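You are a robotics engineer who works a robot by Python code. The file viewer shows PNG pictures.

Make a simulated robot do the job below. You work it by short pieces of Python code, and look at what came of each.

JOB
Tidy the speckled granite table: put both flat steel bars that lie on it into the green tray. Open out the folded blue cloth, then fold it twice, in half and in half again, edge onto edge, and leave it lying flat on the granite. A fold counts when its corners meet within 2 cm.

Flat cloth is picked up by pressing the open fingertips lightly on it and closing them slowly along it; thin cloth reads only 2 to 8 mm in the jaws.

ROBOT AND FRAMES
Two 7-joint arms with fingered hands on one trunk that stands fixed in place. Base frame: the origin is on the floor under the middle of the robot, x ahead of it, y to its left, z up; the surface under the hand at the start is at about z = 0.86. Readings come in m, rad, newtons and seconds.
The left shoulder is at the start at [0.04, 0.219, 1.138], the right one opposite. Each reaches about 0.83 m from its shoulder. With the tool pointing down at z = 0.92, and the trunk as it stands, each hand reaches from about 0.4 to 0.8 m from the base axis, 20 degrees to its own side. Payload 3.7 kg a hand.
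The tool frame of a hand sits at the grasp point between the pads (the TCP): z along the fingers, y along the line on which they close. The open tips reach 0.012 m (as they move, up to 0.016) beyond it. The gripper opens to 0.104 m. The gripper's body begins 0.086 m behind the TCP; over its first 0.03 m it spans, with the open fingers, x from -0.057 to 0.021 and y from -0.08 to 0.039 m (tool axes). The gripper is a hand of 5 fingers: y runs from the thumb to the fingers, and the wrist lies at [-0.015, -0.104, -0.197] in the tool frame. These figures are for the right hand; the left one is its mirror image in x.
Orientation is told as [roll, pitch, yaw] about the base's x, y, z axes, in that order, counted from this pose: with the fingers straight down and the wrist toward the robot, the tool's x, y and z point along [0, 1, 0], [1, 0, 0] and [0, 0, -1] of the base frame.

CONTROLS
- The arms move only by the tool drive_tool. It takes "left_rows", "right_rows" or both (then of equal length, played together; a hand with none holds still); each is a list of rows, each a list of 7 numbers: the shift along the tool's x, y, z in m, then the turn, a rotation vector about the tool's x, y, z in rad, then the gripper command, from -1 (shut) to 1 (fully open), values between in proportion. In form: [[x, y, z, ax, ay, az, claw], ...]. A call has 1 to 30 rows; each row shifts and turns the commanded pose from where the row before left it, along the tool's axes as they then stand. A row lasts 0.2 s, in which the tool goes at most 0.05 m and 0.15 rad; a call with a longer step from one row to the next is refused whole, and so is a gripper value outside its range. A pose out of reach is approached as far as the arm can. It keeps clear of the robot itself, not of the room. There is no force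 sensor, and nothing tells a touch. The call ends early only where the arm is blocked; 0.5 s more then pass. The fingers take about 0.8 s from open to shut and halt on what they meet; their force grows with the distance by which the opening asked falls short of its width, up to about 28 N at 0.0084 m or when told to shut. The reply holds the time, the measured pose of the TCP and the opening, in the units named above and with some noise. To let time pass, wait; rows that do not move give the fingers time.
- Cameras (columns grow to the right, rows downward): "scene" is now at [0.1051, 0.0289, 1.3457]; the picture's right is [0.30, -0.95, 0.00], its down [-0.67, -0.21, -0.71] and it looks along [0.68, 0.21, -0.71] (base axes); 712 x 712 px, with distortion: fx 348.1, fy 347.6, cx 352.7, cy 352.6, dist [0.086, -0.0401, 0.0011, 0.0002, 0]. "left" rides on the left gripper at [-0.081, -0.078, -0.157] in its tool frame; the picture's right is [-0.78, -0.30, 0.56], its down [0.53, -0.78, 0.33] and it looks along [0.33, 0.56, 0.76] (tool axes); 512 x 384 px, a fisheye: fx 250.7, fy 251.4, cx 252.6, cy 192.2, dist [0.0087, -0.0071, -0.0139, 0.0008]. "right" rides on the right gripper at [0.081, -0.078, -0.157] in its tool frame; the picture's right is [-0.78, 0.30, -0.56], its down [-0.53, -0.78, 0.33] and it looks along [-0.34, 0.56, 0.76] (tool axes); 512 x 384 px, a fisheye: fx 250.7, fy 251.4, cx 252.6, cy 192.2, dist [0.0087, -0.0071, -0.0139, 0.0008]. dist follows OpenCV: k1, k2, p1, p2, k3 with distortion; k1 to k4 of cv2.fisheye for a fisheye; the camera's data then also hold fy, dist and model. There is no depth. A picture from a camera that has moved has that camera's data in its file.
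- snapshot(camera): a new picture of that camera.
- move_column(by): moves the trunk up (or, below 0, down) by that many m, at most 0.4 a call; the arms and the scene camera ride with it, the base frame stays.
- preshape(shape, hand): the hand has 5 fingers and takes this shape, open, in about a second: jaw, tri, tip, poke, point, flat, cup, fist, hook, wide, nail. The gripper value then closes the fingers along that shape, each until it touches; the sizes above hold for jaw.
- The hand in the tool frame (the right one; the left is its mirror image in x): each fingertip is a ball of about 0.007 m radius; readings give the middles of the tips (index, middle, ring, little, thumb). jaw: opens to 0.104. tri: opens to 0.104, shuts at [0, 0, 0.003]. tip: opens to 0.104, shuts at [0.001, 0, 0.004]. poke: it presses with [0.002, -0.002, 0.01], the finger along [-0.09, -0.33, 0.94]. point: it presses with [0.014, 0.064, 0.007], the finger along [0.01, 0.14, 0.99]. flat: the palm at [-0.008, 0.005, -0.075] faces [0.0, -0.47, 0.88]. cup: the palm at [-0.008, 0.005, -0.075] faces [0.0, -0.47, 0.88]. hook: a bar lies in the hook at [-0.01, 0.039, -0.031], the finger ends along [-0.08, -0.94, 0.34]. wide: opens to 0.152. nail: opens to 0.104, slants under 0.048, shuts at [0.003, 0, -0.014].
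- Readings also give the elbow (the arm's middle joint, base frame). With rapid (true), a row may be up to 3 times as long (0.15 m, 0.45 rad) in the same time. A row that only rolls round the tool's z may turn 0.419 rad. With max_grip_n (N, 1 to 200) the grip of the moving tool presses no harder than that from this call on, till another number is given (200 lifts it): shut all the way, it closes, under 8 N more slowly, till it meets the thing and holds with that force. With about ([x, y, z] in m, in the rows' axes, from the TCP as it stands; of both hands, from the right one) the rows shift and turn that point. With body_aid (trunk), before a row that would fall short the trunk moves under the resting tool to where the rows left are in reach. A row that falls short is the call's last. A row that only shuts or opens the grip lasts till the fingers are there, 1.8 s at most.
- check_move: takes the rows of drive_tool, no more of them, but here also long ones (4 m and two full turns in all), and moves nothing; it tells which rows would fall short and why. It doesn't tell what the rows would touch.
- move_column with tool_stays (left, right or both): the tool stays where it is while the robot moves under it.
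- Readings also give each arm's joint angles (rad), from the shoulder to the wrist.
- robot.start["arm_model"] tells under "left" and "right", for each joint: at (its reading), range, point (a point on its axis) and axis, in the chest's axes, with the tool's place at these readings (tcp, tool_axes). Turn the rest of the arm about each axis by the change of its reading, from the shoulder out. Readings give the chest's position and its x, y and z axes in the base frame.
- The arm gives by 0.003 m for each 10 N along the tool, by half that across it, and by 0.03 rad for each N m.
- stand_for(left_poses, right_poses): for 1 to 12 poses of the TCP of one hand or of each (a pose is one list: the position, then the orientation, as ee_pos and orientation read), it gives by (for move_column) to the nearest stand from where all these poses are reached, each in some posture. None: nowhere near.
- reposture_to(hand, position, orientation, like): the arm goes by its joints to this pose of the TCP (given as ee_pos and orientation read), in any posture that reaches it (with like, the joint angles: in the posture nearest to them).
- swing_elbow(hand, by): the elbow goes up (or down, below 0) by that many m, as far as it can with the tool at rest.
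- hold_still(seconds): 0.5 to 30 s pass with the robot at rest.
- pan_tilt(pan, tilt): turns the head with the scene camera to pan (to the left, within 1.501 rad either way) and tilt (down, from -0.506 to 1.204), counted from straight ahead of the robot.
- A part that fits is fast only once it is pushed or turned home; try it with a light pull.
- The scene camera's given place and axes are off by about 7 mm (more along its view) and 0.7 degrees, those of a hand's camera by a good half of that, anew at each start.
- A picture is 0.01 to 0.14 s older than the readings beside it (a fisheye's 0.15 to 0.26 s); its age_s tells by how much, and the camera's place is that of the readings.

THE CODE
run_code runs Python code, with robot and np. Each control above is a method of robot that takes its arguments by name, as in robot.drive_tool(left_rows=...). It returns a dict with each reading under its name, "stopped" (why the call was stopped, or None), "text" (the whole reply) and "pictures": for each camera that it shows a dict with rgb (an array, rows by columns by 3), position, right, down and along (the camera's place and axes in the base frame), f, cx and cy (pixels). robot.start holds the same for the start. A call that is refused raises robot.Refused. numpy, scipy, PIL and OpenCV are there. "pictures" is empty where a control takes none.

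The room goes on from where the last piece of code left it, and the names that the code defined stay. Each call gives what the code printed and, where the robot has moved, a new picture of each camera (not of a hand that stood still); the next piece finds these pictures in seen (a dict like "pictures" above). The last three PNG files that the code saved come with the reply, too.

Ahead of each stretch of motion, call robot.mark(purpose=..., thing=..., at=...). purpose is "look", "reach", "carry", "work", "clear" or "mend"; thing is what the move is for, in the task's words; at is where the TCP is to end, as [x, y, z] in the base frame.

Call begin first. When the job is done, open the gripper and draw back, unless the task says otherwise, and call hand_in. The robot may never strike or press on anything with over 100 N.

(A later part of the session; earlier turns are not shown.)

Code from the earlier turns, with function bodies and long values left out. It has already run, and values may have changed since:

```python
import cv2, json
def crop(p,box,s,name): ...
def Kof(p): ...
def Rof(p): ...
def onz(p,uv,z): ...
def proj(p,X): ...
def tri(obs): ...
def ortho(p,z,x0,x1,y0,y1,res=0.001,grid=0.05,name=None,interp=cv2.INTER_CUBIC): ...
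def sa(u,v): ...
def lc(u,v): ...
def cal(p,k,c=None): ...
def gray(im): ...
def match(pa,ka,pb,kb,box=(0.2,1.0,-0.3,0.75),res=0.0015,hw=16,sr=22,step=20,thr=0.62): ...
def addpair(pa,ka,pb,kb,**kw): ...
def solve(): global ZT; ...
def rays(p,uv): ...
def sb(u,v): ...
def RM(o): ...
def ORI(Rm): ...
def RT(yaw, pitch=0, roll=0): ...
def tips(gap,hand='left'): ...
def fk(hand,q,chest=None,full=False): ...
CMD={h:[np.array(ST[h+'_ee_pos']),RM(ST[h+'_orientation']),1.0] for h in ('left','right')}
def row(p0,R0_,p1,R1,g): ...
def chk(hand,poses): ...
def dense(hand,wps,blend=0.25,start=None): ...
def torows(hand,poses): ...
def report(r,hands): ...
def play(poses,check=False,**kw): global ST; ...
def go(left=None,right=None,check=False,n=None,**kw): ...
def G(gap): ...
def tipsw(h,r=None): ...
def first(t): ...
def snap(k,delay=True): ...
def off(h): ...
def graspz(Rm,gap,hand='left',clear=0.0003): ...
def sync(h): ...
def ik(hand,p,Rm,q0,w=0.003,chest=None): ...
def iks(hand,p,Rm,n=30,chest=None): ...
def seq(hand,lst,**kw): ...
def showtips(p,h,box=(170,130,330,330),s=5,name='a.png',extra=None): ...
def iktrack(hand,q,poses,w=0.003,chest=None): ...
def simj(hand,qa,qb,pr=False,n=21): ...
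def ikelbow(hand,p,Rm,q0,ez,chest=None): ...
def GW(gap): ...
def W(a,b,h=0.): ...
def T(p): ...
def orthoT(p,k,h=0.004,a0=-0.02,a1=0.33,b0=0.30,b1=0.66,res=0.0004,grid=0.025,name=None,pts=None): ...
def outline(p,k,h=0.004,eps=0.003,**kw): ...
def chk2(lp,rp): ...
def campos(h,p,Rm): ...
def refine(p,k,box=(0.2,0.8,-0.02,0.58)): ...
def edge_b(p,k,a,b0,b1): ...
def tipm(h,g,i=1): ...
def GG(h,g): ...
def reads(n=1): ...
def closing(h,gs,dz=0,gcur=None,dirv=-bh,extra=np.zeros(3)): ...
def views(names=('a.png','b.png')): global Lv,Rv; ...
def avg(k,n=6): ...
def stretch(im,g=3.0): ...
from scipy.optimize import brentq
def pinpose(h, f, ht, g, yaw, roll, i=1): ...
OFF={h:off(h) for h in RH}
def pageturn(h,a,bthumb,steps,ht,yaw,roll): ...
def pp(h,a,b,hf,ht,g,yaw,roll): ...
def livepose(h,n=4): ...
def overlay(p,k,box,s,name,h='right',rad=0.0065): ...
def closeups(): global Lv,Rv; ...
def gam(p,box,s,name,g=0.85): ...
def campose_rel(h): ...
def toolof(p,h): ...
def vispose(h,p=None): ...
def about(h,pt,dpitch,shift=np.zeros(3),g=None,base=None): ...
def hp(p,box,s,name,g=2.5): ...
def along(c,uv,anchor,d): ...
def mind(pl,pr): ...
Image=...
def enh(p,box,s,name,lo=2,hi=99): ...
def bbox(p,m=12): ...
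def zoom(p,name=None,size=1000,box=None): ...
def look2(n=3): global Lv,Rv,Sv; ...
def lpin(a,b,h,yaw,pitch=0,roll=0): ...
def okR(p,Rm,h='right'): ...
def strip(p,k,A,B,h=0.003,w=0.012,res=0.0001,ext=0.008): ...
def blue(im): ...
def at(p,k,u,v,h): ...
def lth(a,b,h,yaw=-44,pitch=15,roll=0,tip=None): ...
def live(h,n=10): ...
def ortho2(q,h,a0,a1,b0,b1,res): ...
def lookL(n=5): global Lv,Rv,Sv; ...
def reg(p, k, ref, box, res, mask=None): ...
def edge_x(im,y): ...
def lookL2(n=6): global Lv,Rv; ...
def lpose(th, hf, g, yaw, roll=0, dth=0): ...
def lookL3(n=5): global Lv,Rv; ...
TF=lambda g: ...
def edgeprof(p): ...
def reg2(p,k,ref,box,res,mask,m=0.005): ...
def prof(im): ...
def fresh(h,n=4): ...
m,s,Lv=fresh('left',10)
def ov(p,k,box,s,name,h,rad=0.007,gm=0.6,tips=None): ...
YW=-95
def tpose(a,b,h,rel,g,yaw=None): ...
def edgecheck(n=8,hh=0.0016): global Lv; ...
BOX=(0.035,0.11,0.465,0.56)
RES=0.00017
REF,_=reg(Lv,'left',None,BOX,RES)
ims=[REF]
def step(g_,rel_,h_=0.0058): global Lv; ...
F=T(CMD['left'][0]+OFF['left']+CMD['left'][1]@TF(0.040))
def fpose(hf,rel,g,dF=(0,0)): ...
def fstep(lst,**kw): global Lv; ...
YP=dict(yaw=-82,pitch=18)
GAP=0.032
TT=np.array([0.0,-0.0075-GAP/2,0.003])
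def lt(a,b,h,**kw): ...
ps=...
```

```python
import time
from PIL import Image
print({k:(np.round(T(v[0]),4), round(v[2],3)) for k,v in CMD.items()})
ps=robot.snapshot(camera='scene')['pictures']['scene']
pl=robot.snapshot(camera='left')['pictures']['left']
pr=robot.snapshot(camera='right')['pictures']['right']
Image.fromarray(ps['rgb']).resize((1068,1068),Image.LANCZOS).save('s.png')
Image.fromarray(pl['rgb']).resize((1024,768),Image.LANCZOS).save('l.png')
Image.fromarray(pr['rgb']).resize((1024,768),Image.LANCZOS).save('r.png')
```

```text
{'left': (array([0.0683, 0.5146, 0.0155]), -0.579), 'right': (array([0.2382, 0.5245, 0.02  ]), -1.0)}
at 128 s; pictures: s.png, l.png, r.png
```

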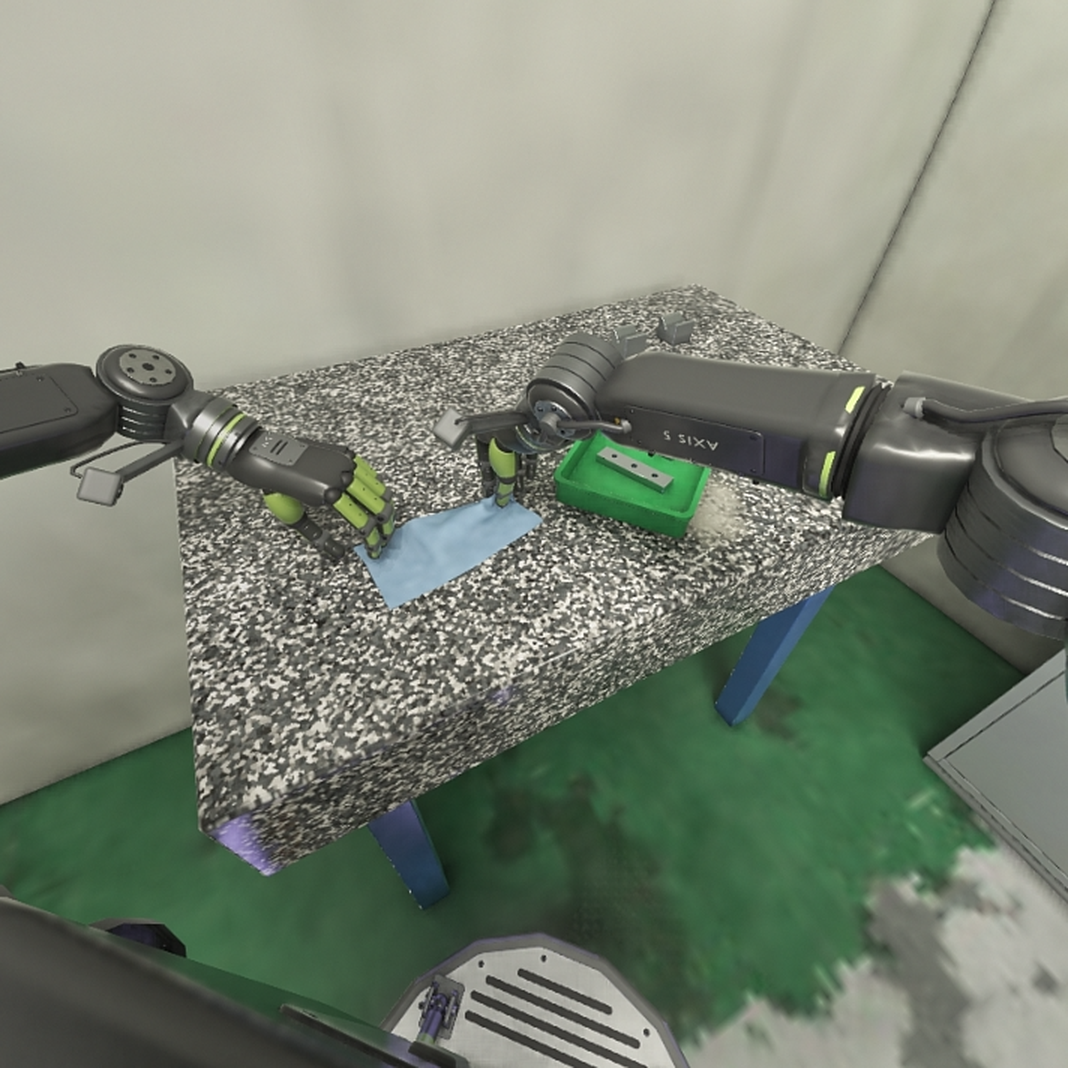

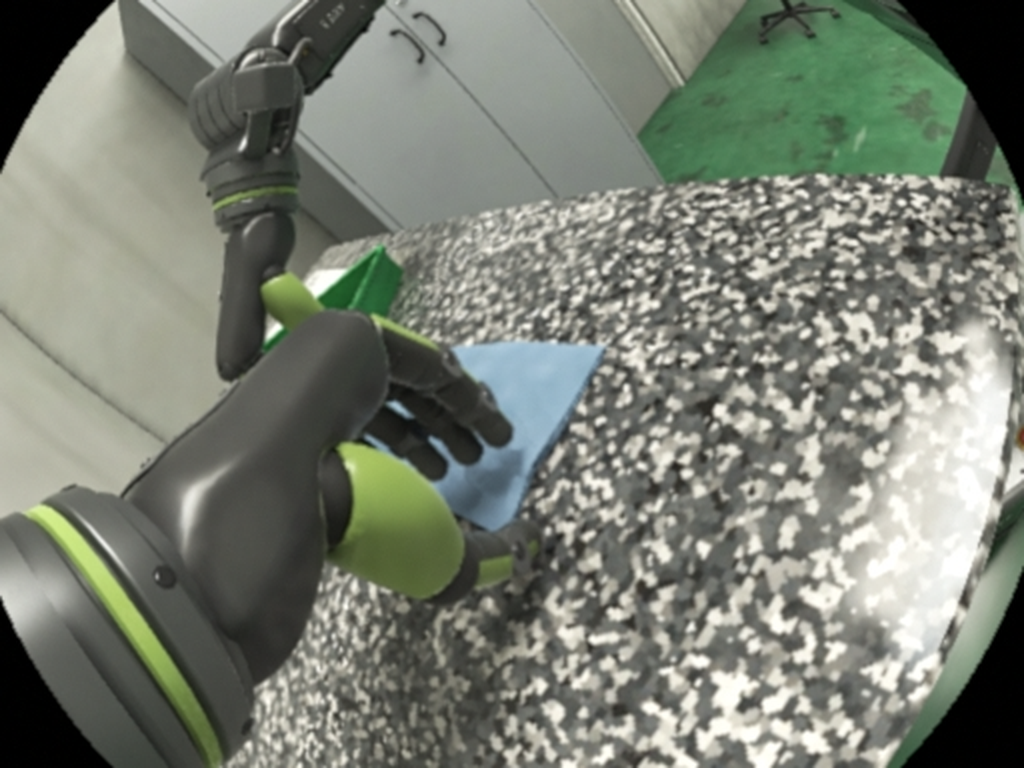

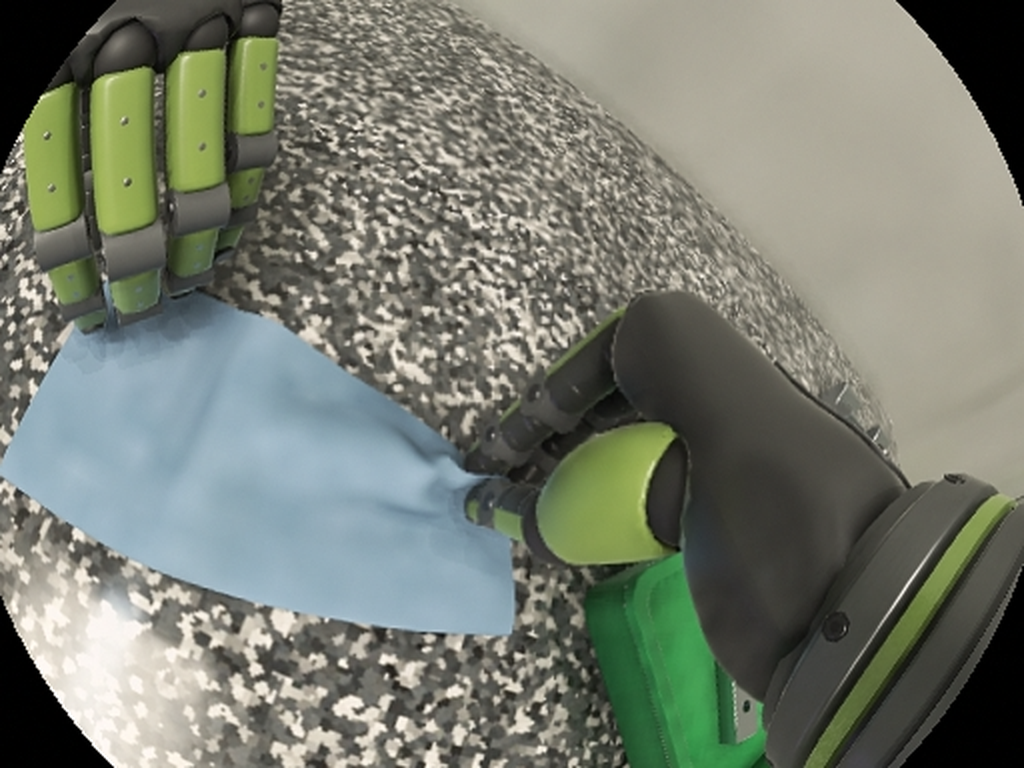

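```python
import linecache
pre=go.__code__.co_filename[:5]
ks=[k for k in linecache.cache if k.startswith(pre)]
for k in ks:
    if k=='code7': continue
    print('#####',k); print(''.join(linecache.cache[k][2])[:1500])
import os
print([(f,int(os.path.getmtime(f))%100000) for f in os.listdir('.') if f.endswith('.png')])
```

```text
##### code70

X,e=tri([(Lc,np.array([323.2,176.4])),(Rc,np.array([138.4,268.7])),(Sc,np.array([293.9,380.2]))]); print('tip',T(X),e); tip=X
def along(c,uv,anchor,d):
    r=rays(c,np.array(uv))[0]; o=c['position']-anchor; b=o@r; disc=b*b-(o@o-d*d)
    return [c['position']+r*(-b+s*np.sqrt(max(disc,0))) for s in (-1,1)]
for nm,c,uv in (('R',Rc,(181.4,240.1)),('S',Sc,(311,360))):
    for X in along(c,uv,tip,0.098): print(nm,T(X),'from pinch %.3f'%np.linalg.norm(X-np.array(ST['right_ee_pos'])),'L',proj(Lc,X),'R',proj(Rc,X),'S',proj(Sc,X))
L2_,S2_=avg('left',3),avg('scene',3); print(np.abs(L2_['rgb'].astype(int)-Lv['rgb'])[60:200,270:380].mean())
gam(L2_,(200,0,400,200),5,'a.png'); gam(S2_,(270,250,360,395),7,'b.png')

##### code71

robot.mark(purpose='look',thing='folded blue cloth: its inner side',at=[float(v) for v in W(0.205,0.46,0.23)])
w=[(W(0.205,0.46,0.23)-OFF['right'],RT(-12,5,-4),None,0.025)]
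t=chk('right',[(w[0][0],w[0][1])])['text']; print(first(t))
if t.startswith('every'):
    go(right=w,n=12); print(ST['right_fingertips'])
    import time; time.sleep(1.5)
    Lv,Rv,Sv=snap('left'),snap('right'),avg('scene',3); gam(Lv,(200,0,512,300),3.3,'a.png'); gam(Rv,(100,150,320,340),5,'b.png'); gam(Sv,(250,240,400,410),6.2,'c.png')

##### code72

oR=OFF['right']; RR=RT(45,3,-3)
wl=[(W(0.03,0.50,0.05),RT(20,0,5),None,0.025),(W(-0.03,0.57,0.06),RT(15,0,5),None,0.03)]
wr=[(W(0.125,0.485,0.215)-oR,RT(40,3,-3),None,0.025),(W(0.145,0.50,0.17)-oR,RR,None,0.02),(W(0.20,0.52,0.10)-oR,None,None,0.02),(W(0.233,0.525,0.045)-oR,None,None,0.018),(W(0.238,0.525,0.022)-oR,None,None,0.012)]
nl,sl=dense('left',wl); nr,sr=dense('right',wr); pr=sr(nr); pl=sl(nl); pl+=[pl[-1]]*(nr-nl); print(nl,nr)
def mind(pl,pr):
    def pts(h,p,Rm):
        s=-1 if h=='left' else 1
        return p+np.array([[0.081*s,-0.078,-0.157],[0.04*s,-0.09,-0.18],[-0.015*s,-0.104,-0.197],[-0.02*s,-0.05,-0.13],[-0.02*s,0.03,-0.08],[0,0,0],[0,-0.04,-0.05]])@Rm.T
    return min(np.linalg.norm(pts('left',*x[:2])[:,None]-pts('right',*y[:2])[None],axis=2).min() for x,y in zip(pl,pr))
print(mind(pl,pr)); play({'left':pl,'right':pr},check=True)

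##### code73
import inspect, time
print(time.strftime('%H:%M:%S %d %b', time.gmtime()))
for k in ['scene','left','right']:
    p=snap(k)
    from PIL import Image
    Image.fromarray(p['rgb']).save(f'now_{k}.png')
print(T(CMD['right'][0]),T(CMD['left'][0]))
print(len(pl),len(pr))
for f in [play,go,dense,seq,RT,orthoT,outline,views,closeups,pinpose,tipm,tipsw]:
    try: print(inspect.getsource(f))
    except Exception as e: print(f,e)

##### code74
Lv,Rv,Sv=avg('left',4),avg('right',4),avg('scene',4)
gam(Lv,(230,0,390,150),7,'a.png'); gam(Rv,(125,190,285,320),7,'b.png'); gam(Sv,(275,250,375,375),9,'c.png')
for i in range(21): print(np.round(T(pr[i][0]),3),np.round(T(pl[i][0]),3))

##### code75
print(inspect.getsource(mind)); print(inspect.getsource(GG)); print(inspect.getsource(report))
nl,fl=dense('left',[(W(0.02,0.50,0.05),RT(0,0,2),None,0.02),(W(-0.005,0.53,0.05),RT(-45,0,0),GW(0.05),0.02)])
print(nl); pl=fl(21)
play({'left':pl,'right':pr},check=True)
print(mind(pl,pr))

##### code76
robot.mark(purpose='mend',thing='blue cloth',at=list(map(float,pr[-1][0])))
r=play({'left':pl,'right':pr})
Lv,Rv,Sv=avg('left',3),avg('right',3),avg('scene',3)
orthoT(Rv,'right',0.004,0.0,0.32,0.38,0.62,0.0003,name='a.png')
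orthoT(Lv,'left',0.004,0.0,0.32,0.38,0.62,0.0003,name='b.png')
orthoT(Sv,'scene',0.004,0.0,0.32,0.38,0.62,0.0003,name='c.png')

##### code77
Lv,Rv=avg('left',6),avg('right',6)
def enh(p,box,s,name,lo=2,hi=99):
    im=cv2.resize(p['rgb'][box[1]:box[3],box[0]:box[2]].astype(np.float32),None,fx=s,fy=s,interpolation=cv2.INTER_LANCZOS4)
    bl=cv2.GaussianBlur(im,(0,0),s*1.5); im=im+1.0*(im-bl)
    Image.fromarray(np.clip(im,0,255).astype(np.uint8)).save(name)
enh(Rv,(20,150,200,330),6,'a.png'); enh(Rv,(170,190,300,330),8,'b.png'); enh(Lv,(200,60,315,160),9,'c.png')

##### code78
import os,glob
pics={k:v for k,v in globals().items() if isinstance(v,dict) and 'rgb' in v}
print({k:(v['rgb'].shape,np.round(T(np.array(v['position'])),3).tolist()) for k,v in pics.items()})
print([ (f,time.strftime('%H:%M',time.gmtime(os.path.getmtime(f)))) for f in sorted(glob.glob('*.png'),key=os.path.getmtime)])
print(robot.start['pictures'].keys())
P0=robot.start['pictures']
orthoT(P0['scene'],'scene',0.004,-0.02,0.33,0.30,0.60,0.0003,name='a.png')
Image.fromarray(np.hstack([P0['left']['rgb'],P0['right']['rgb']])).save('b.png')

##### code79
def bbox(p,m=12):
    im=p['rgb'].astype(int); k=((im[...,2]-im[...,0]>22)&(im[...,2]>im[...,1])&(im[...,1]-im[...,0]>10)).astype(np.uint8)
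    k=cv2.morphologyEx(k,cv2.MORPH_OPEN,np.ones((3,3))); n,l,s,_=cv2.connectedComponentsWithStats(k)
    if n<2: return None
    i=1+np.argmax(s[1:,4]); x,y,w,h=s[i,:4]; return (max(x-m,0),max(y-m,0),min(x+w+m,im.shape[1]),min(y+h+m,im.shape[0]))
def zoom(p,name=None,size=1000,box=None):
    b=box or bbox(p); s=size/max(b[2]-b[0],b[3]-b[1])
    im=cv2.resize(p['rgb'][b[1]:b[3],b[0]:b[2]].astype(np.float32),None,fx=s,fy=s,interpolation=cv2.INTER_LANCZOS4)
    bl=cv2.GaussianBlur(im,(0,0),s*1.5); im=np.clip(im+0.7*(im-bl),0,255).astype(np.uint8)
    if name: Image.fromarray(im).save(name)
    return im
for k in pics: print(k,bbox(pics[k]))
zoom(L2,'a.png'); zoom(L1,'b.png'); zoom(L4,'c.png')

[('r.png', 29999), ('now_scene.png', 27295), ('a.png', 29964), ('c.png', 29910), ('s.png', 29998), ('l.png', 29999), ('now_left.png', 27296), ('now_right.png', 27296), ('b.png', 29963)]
at 128 s; pictures: none, as the robot has not moved
```

```python
edgecheck(6)
Image.open('a.png').save('c.png'); Lv0=Lv
robot.mark(purpose='work',thing='blue cloth: hook the upper layer at its corner',at=[float(v) for v in lt(0.058,0.528,0.007)[0]])
play({'left':[lt(0.0535,0.5287,0.007),lt(0.056,0.5283,0.007),lt(0.058,0.528,0.007)]})
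edgecheck(6)
```

```text
tips [[82.5, 497.2, 21.9], [93.3, 510.1, 22.2], [49.9, 527.6, 9.3]] call [[81.9, 498.8, 22.0], [92.6, 511.7, 22.3], [49.2, 529.2, 9.2]]
left pos [0.4169, 0.3123, 0.8787] err mm [0.5 2.4 2.4] rot [ 0.002 -0.001 -0.003] gap 0.033 q [1.703, 1.351, -1.916, 1.62, 2.578, -1.122, -1.524] elbow [0.1268, 0.5239, 1.0999]
stopped None clock 129.3 chest [0.0002, 0.0039, 1.0947]
tips [[89.9, 498.5, 23.1], [100.6, 511.4, 23.4], [56.4, 529.9, 9.2]] call [[89.0, 497.3, 22.0], [99.8, 510.2, 22.3], [55.5, 528.6, 8.1]]
at 129 s; pictures: scene, left, c.png, b.png, a.png
```

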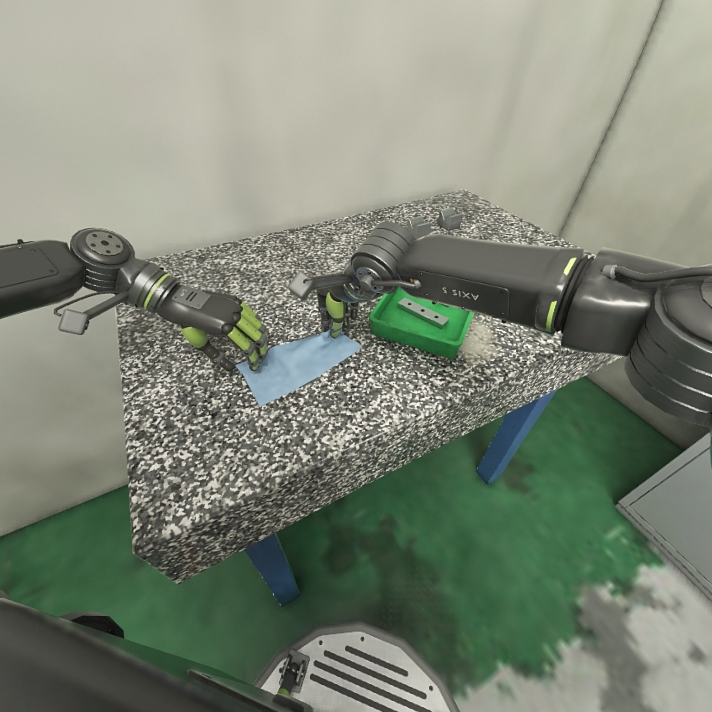

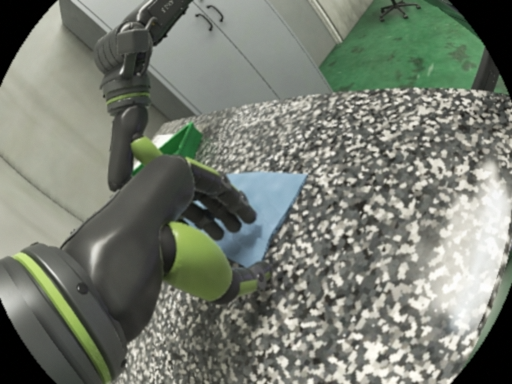

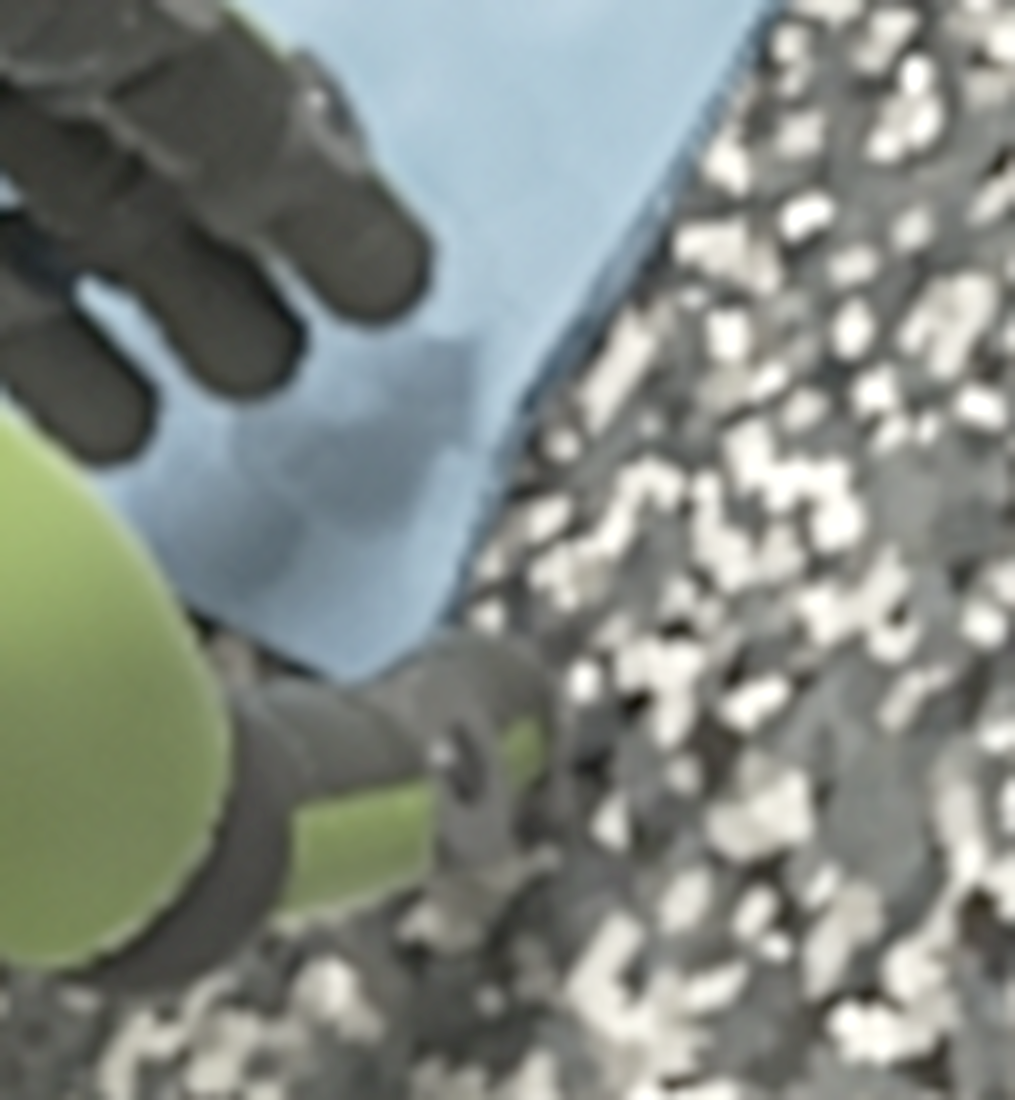

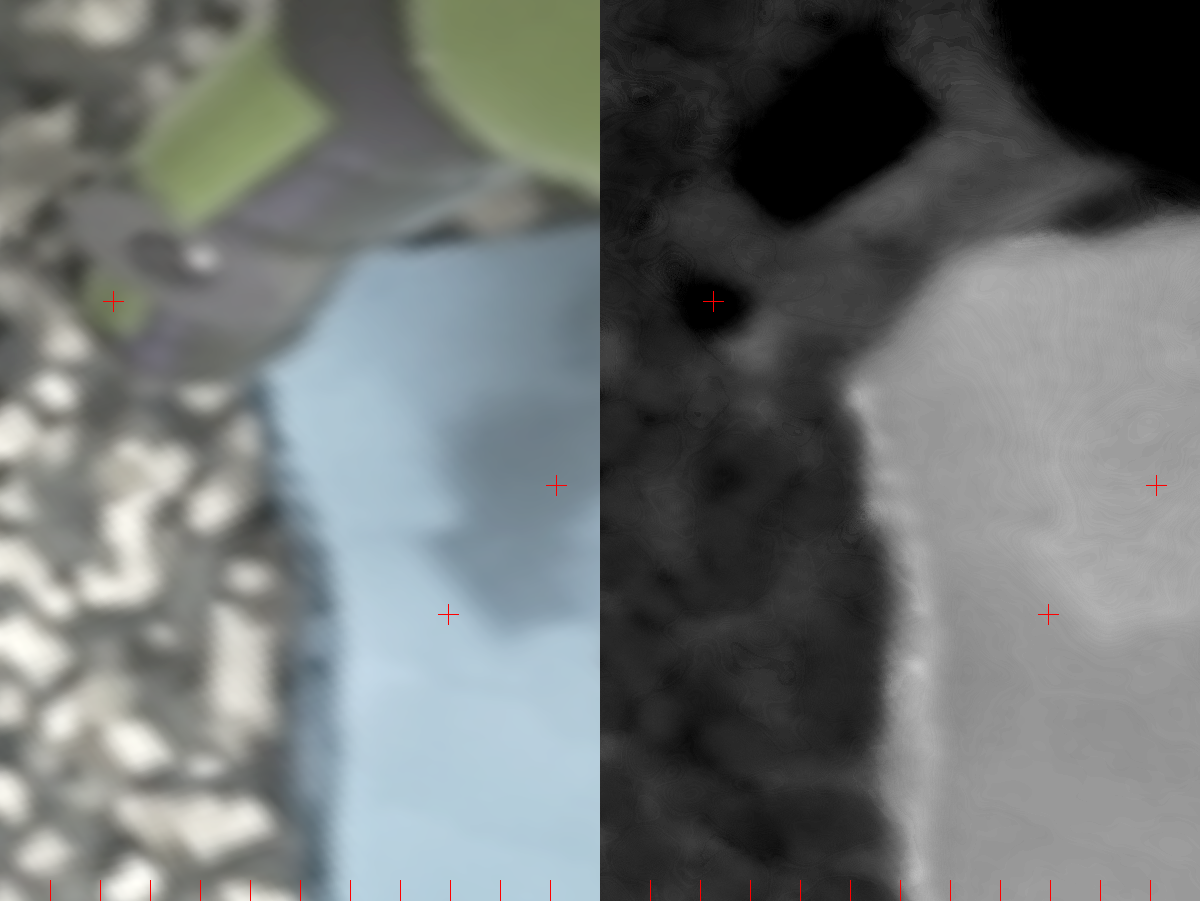

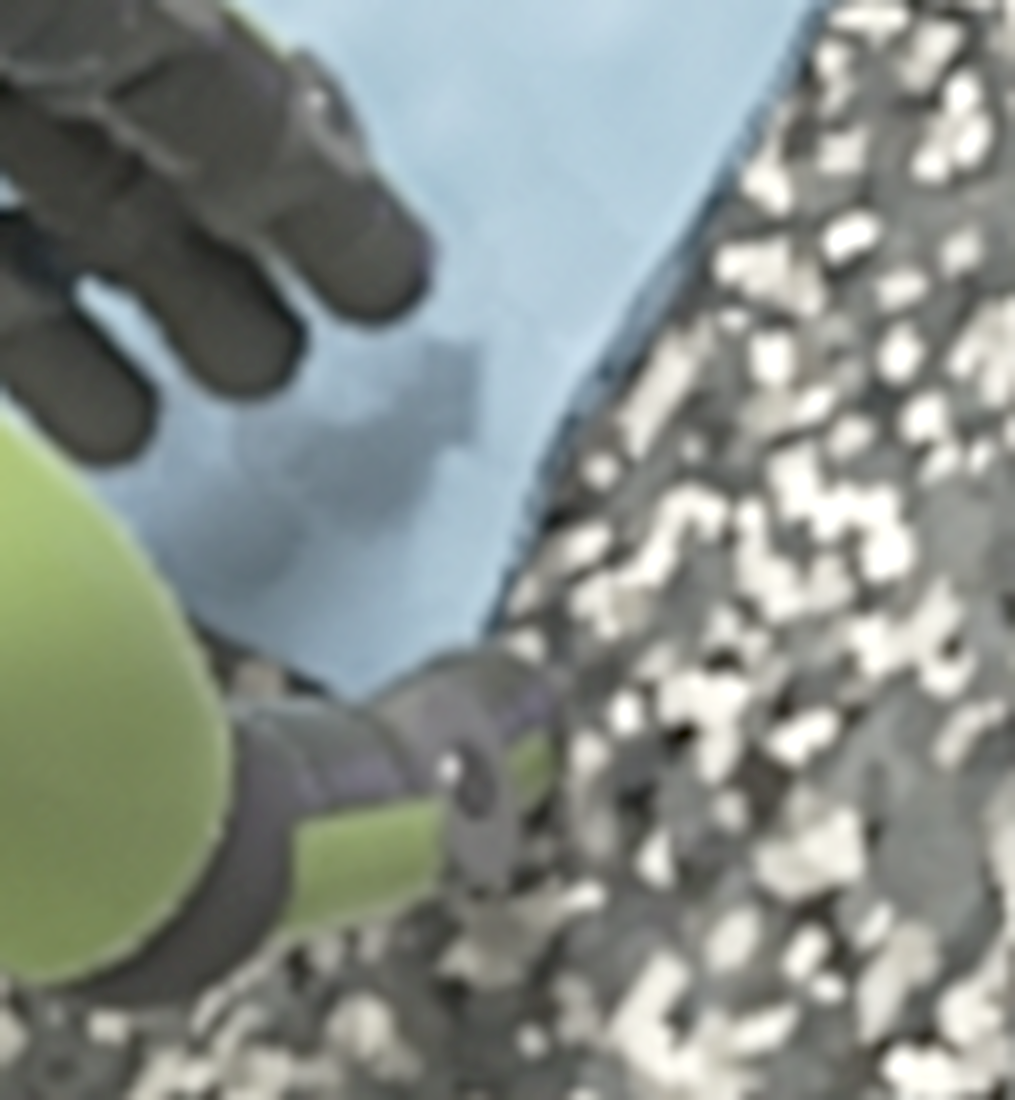

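```python
def gre(p,box=(0.02,0.066,0.45,0.52)):
    return cv2.cvtColor(orthoT(p,'left',0.0,*box,0.0002,0),cv2.COLOR_RGB2GRAY).astype(np.float32)
def shift_to(p,ref):
    A=gre(ref); B=gre(p,(0.026,0.060,0.456,0.514))
    m=cv2.matchTemplate(A,B,cv2.TM_CCOEFF_NORMED); _,v,_,(x,y)=cv2.minMaxLoc(m)
    return (x-30)*0.0002,-(y-30)*0.0002,v   # add to p's table coordinates to get ref's
def cmp(p,ref,hh=0.0016,box=(0.055,0.115,0.46,0.555),name='b.png',res=0.00011):
    da,db,v=shift_to(p,ref); print('reg mm',round(da*1000,1),round(db*1000,1),round(v,2))
    a0,a1,b0,b1=box
    A=orthoT(ref,'left',hh,a0,a1,b0,b1,res,0); B=orthoT(p,'left',hh,a0-da,a1-da,b0-db,b1-db,res,0)
    n0,n1=min(A.shape[0],B.shape[0]),min(A.shape[1],B.shape[1]); A,B=A[:n0,:n1],B[:n0,:n1]
    f=lambda im: np.ascontiguousarray(np.clip(255*(im/255.)**0.7,0,255).astype(np.uint8))
    A,B=f(A),f(B); k=cv2.GaussianBlur((A[...,2].astype(np.float32)-A[...,0]),(0,0),4)>22
    cs,_=cv2.findContours(k.astype(np.uint8),cv2.RETR_EXTERNAL,cv2.CHAIN_APPROX_NONE); c=max(cs,key=len)[::14,0]
    for I in (A,B):
        for x,y in c: cv2.circle(I,(int(x),int(y)),1,(255,0,0),-1)
    Image.fromarray(np.hstack([A,B])).save(name)
def hk(rows,ref=None,n=6):
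    global Lv
    if rows: play({'left':rows})
    m,s,Lv=fresh('left',n); print('tips',np.round(m[[0,1,4]],1).tolist())
    cmp(Lv,ref or Lv0); im=zoom(Lv,None,900,(205,185,325,315)); Image.fromarray(np.clip(255*(im/255.)**0.7,0,255).astype(np.uint8)).save('a.png')
hk([lt(0.0605,0.5275,0.0078),lt(0.063,0.527,0.0078),lt(0.065,0.527,0.0078)])
```

```text
left pos [0.4202, 0.3068, 0.8816] err mm [-0.5  2.5  4.5] rot [ 0.002  0.    -0.001] gap 0.0327 q [1.7, 1.339, -1.913, 1.621, 2.578, -1.11, -1.515] elbow [0.1323, 0.522, 1.0972]
stopped None clock 130.2 chest [0.0006, 0.0038, 1.0947]
tips [[95.2, 496.7, 23.1], [106.0, 509.6, 23.4], [62.7, 529.3, 9.8]]
reg mm -0.8 -1.2 0.99
at 130 s; pictures: scene, left, b.png, a.png
```

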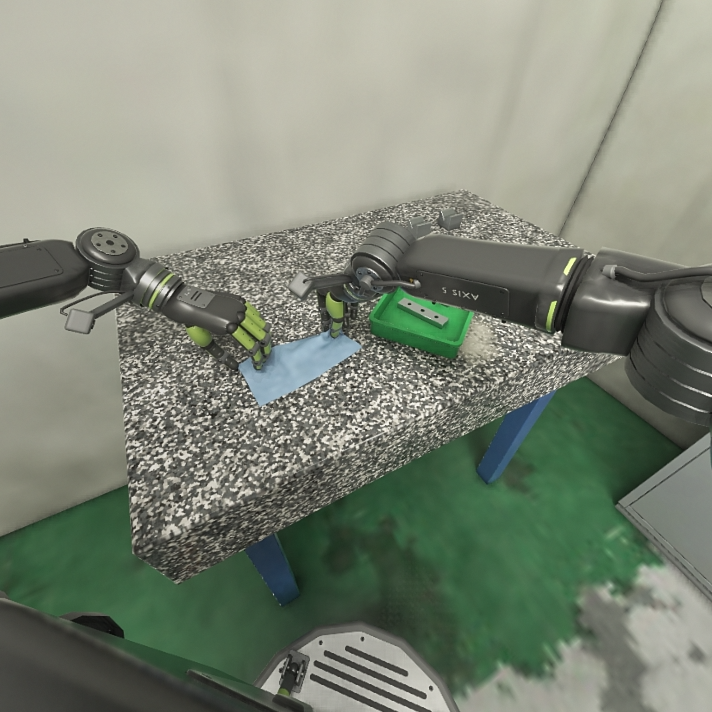

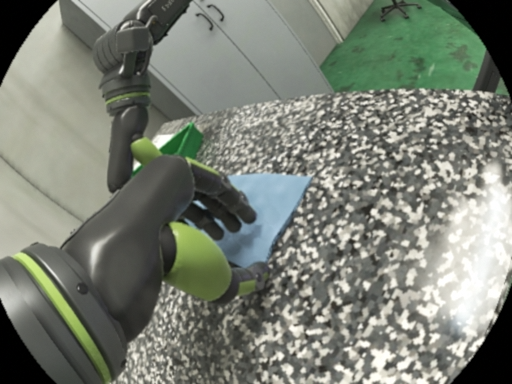

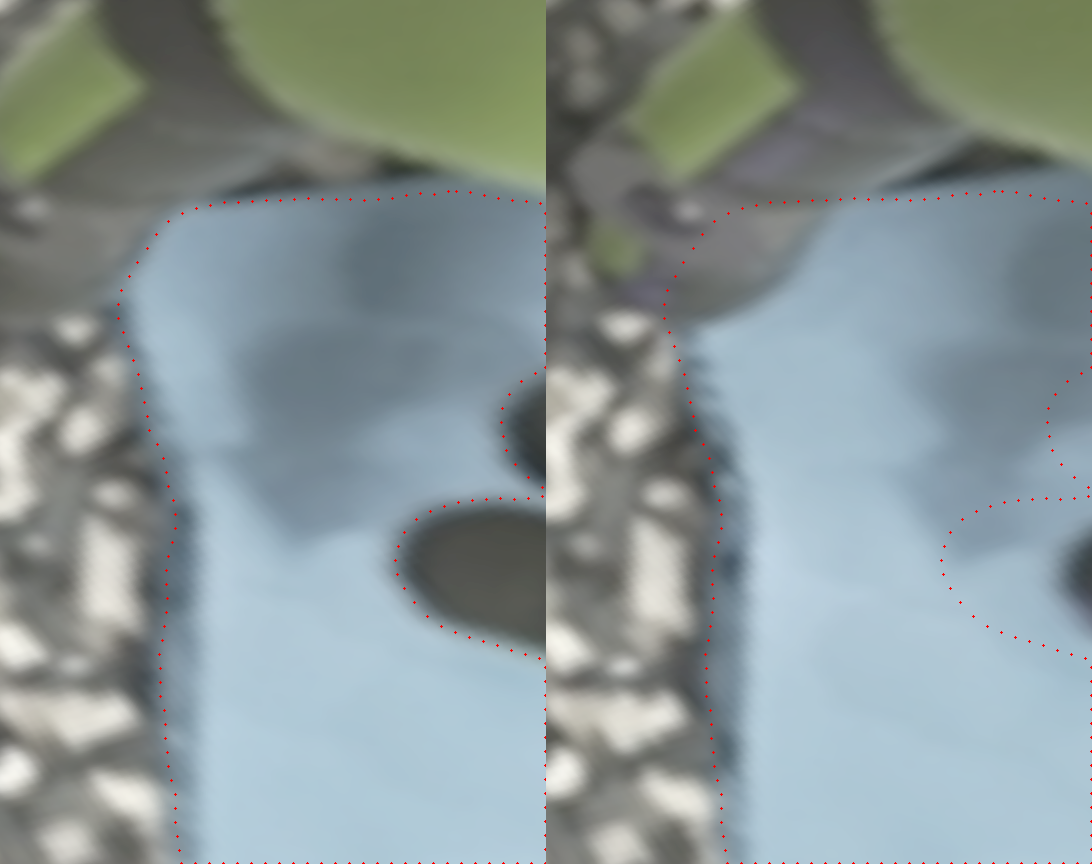

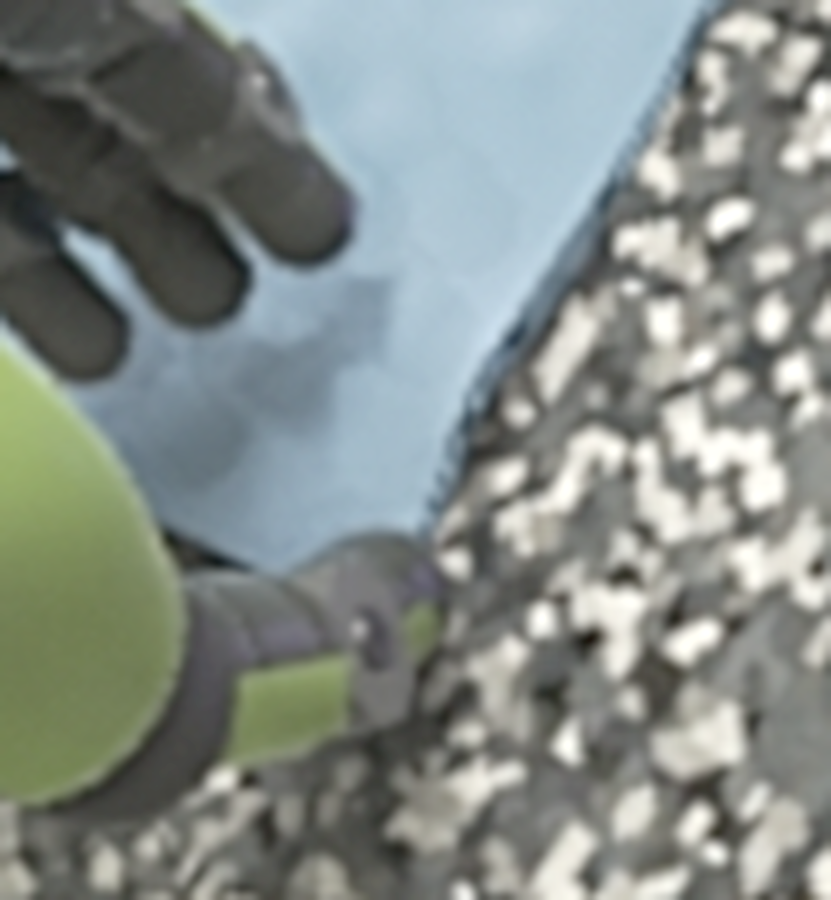

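```python
Lv1=Lv
hk([lt(0.0665,0.5265,0.0074),lt(0.0685,0.526,0.0074)])
Rv=avg('right',4); zoom(Rv,'c.png',1000,(0,110,170,250));
```

```text
left pos [0.4235, 0.3038, 0.881] err mm [1.  2.7 4.3] rot [ 0.004  0.001 -0.001] gap 0.0304 q [1.693, 1.326, -1.918, 1.618, 2.581, -1.096, -1.522] elbow [0.1375, 0.5237, 1.1059]
stopped None clock 131.1 chest [0.0016, 0.0029, 1.0992]
tips [[98.3, 496.1, 22.6], [109.1, 509.0, 22.8], [65.6, 528.3, 8.5]]
reg mm 1.4 -1.0 0.99
at 131 s; pictures: scene, left, b.png, a.png, c.png
```

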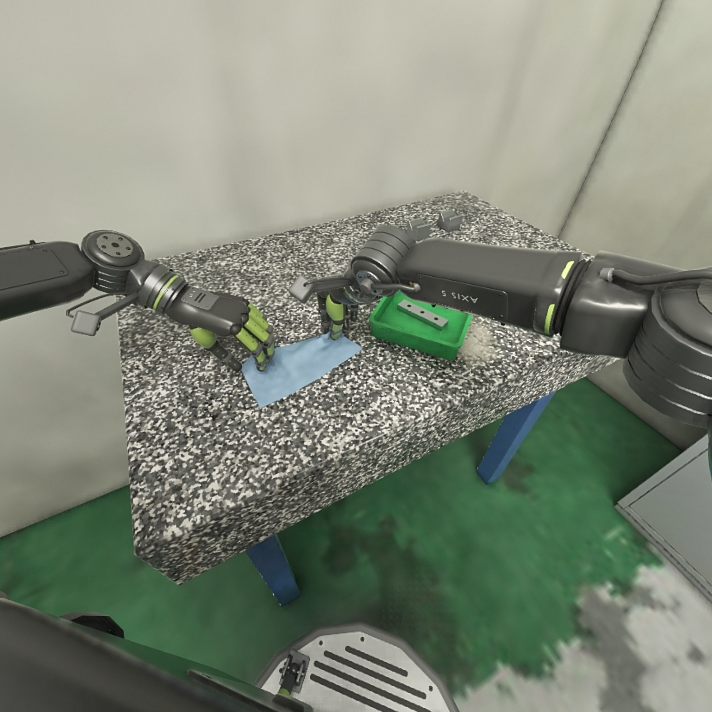

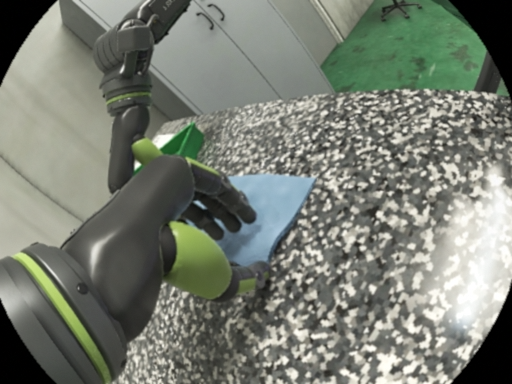

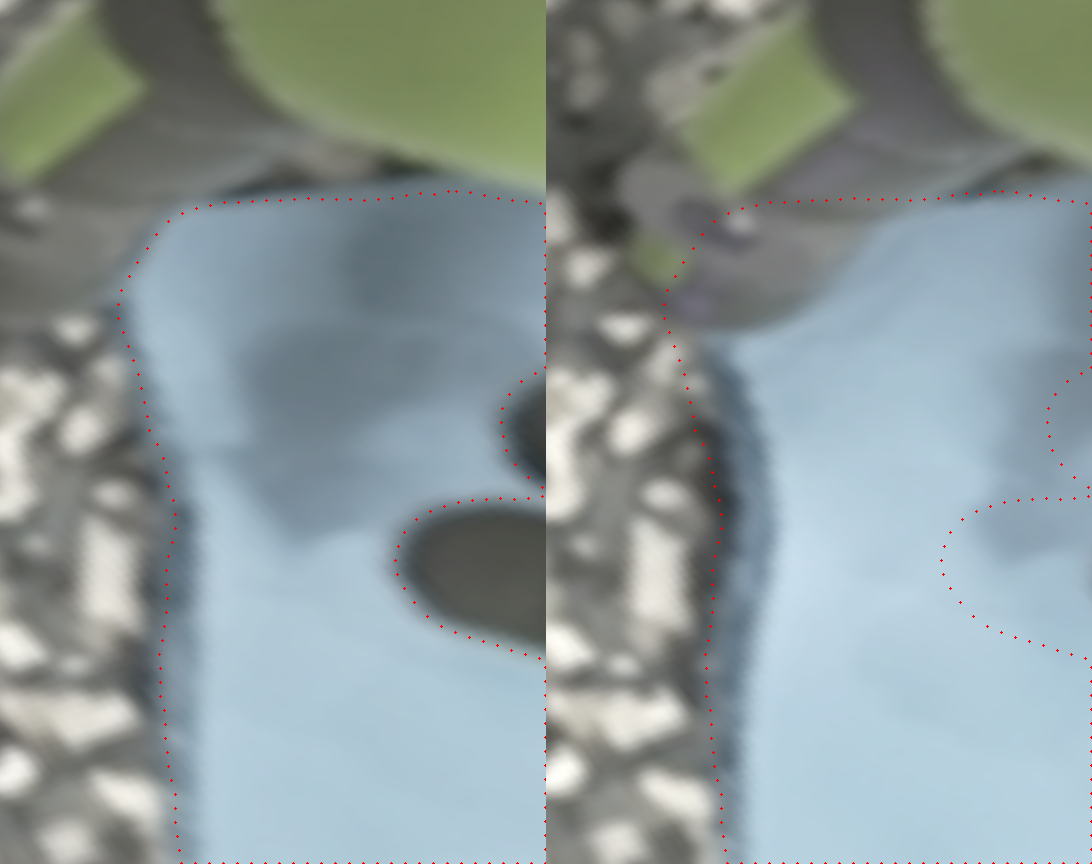

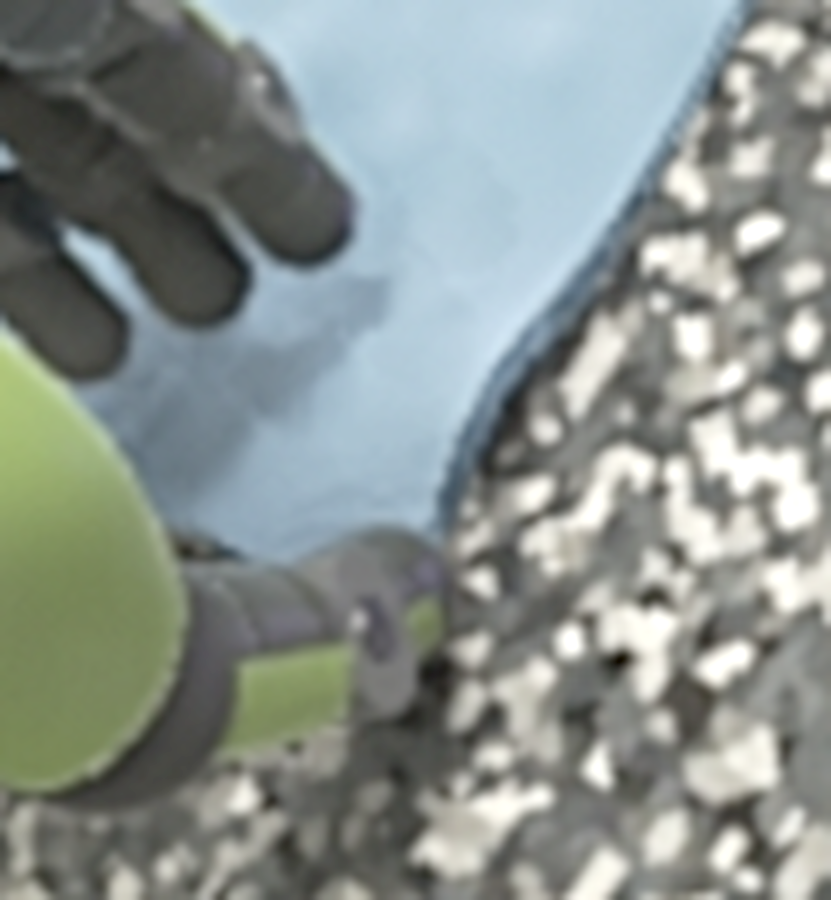

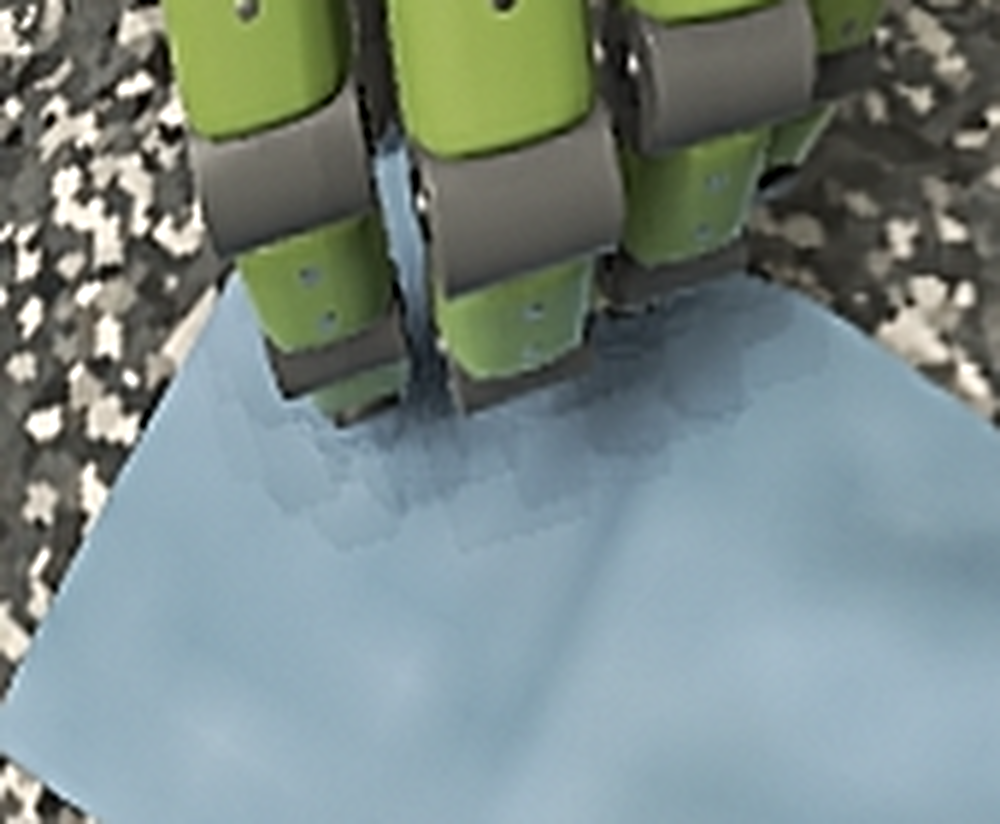

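```python
Lv2=Lv
hk([lt(0.0685,0.526,0.009),lt(0.069,0.526,0.0105),lt(0.0695,0.526,0.012)])
```

```text
left pos [0.4233, 0.3013, 0.8813] err mm [ 0.1  0.9 -0. ] rot [-0.     0.002 -0.004] gap 0.0338 q [1.695, 1.325, -1.915, 1.625, 2.581, -1.094, -1.515] elbow [0.1341, 0.5209, 1.1048]
stopped None clock 132.4 chest [0.0034, 0.0037, 1.099]
tips [[101.7, 494.2, 23.1], [112.5, 507.1, 23.4], [69.0, 526.4, 9.0]]
reg mm 0.4 -0.2 1.0
at 132 s; pictures: scene, left, b.png, a.png
```

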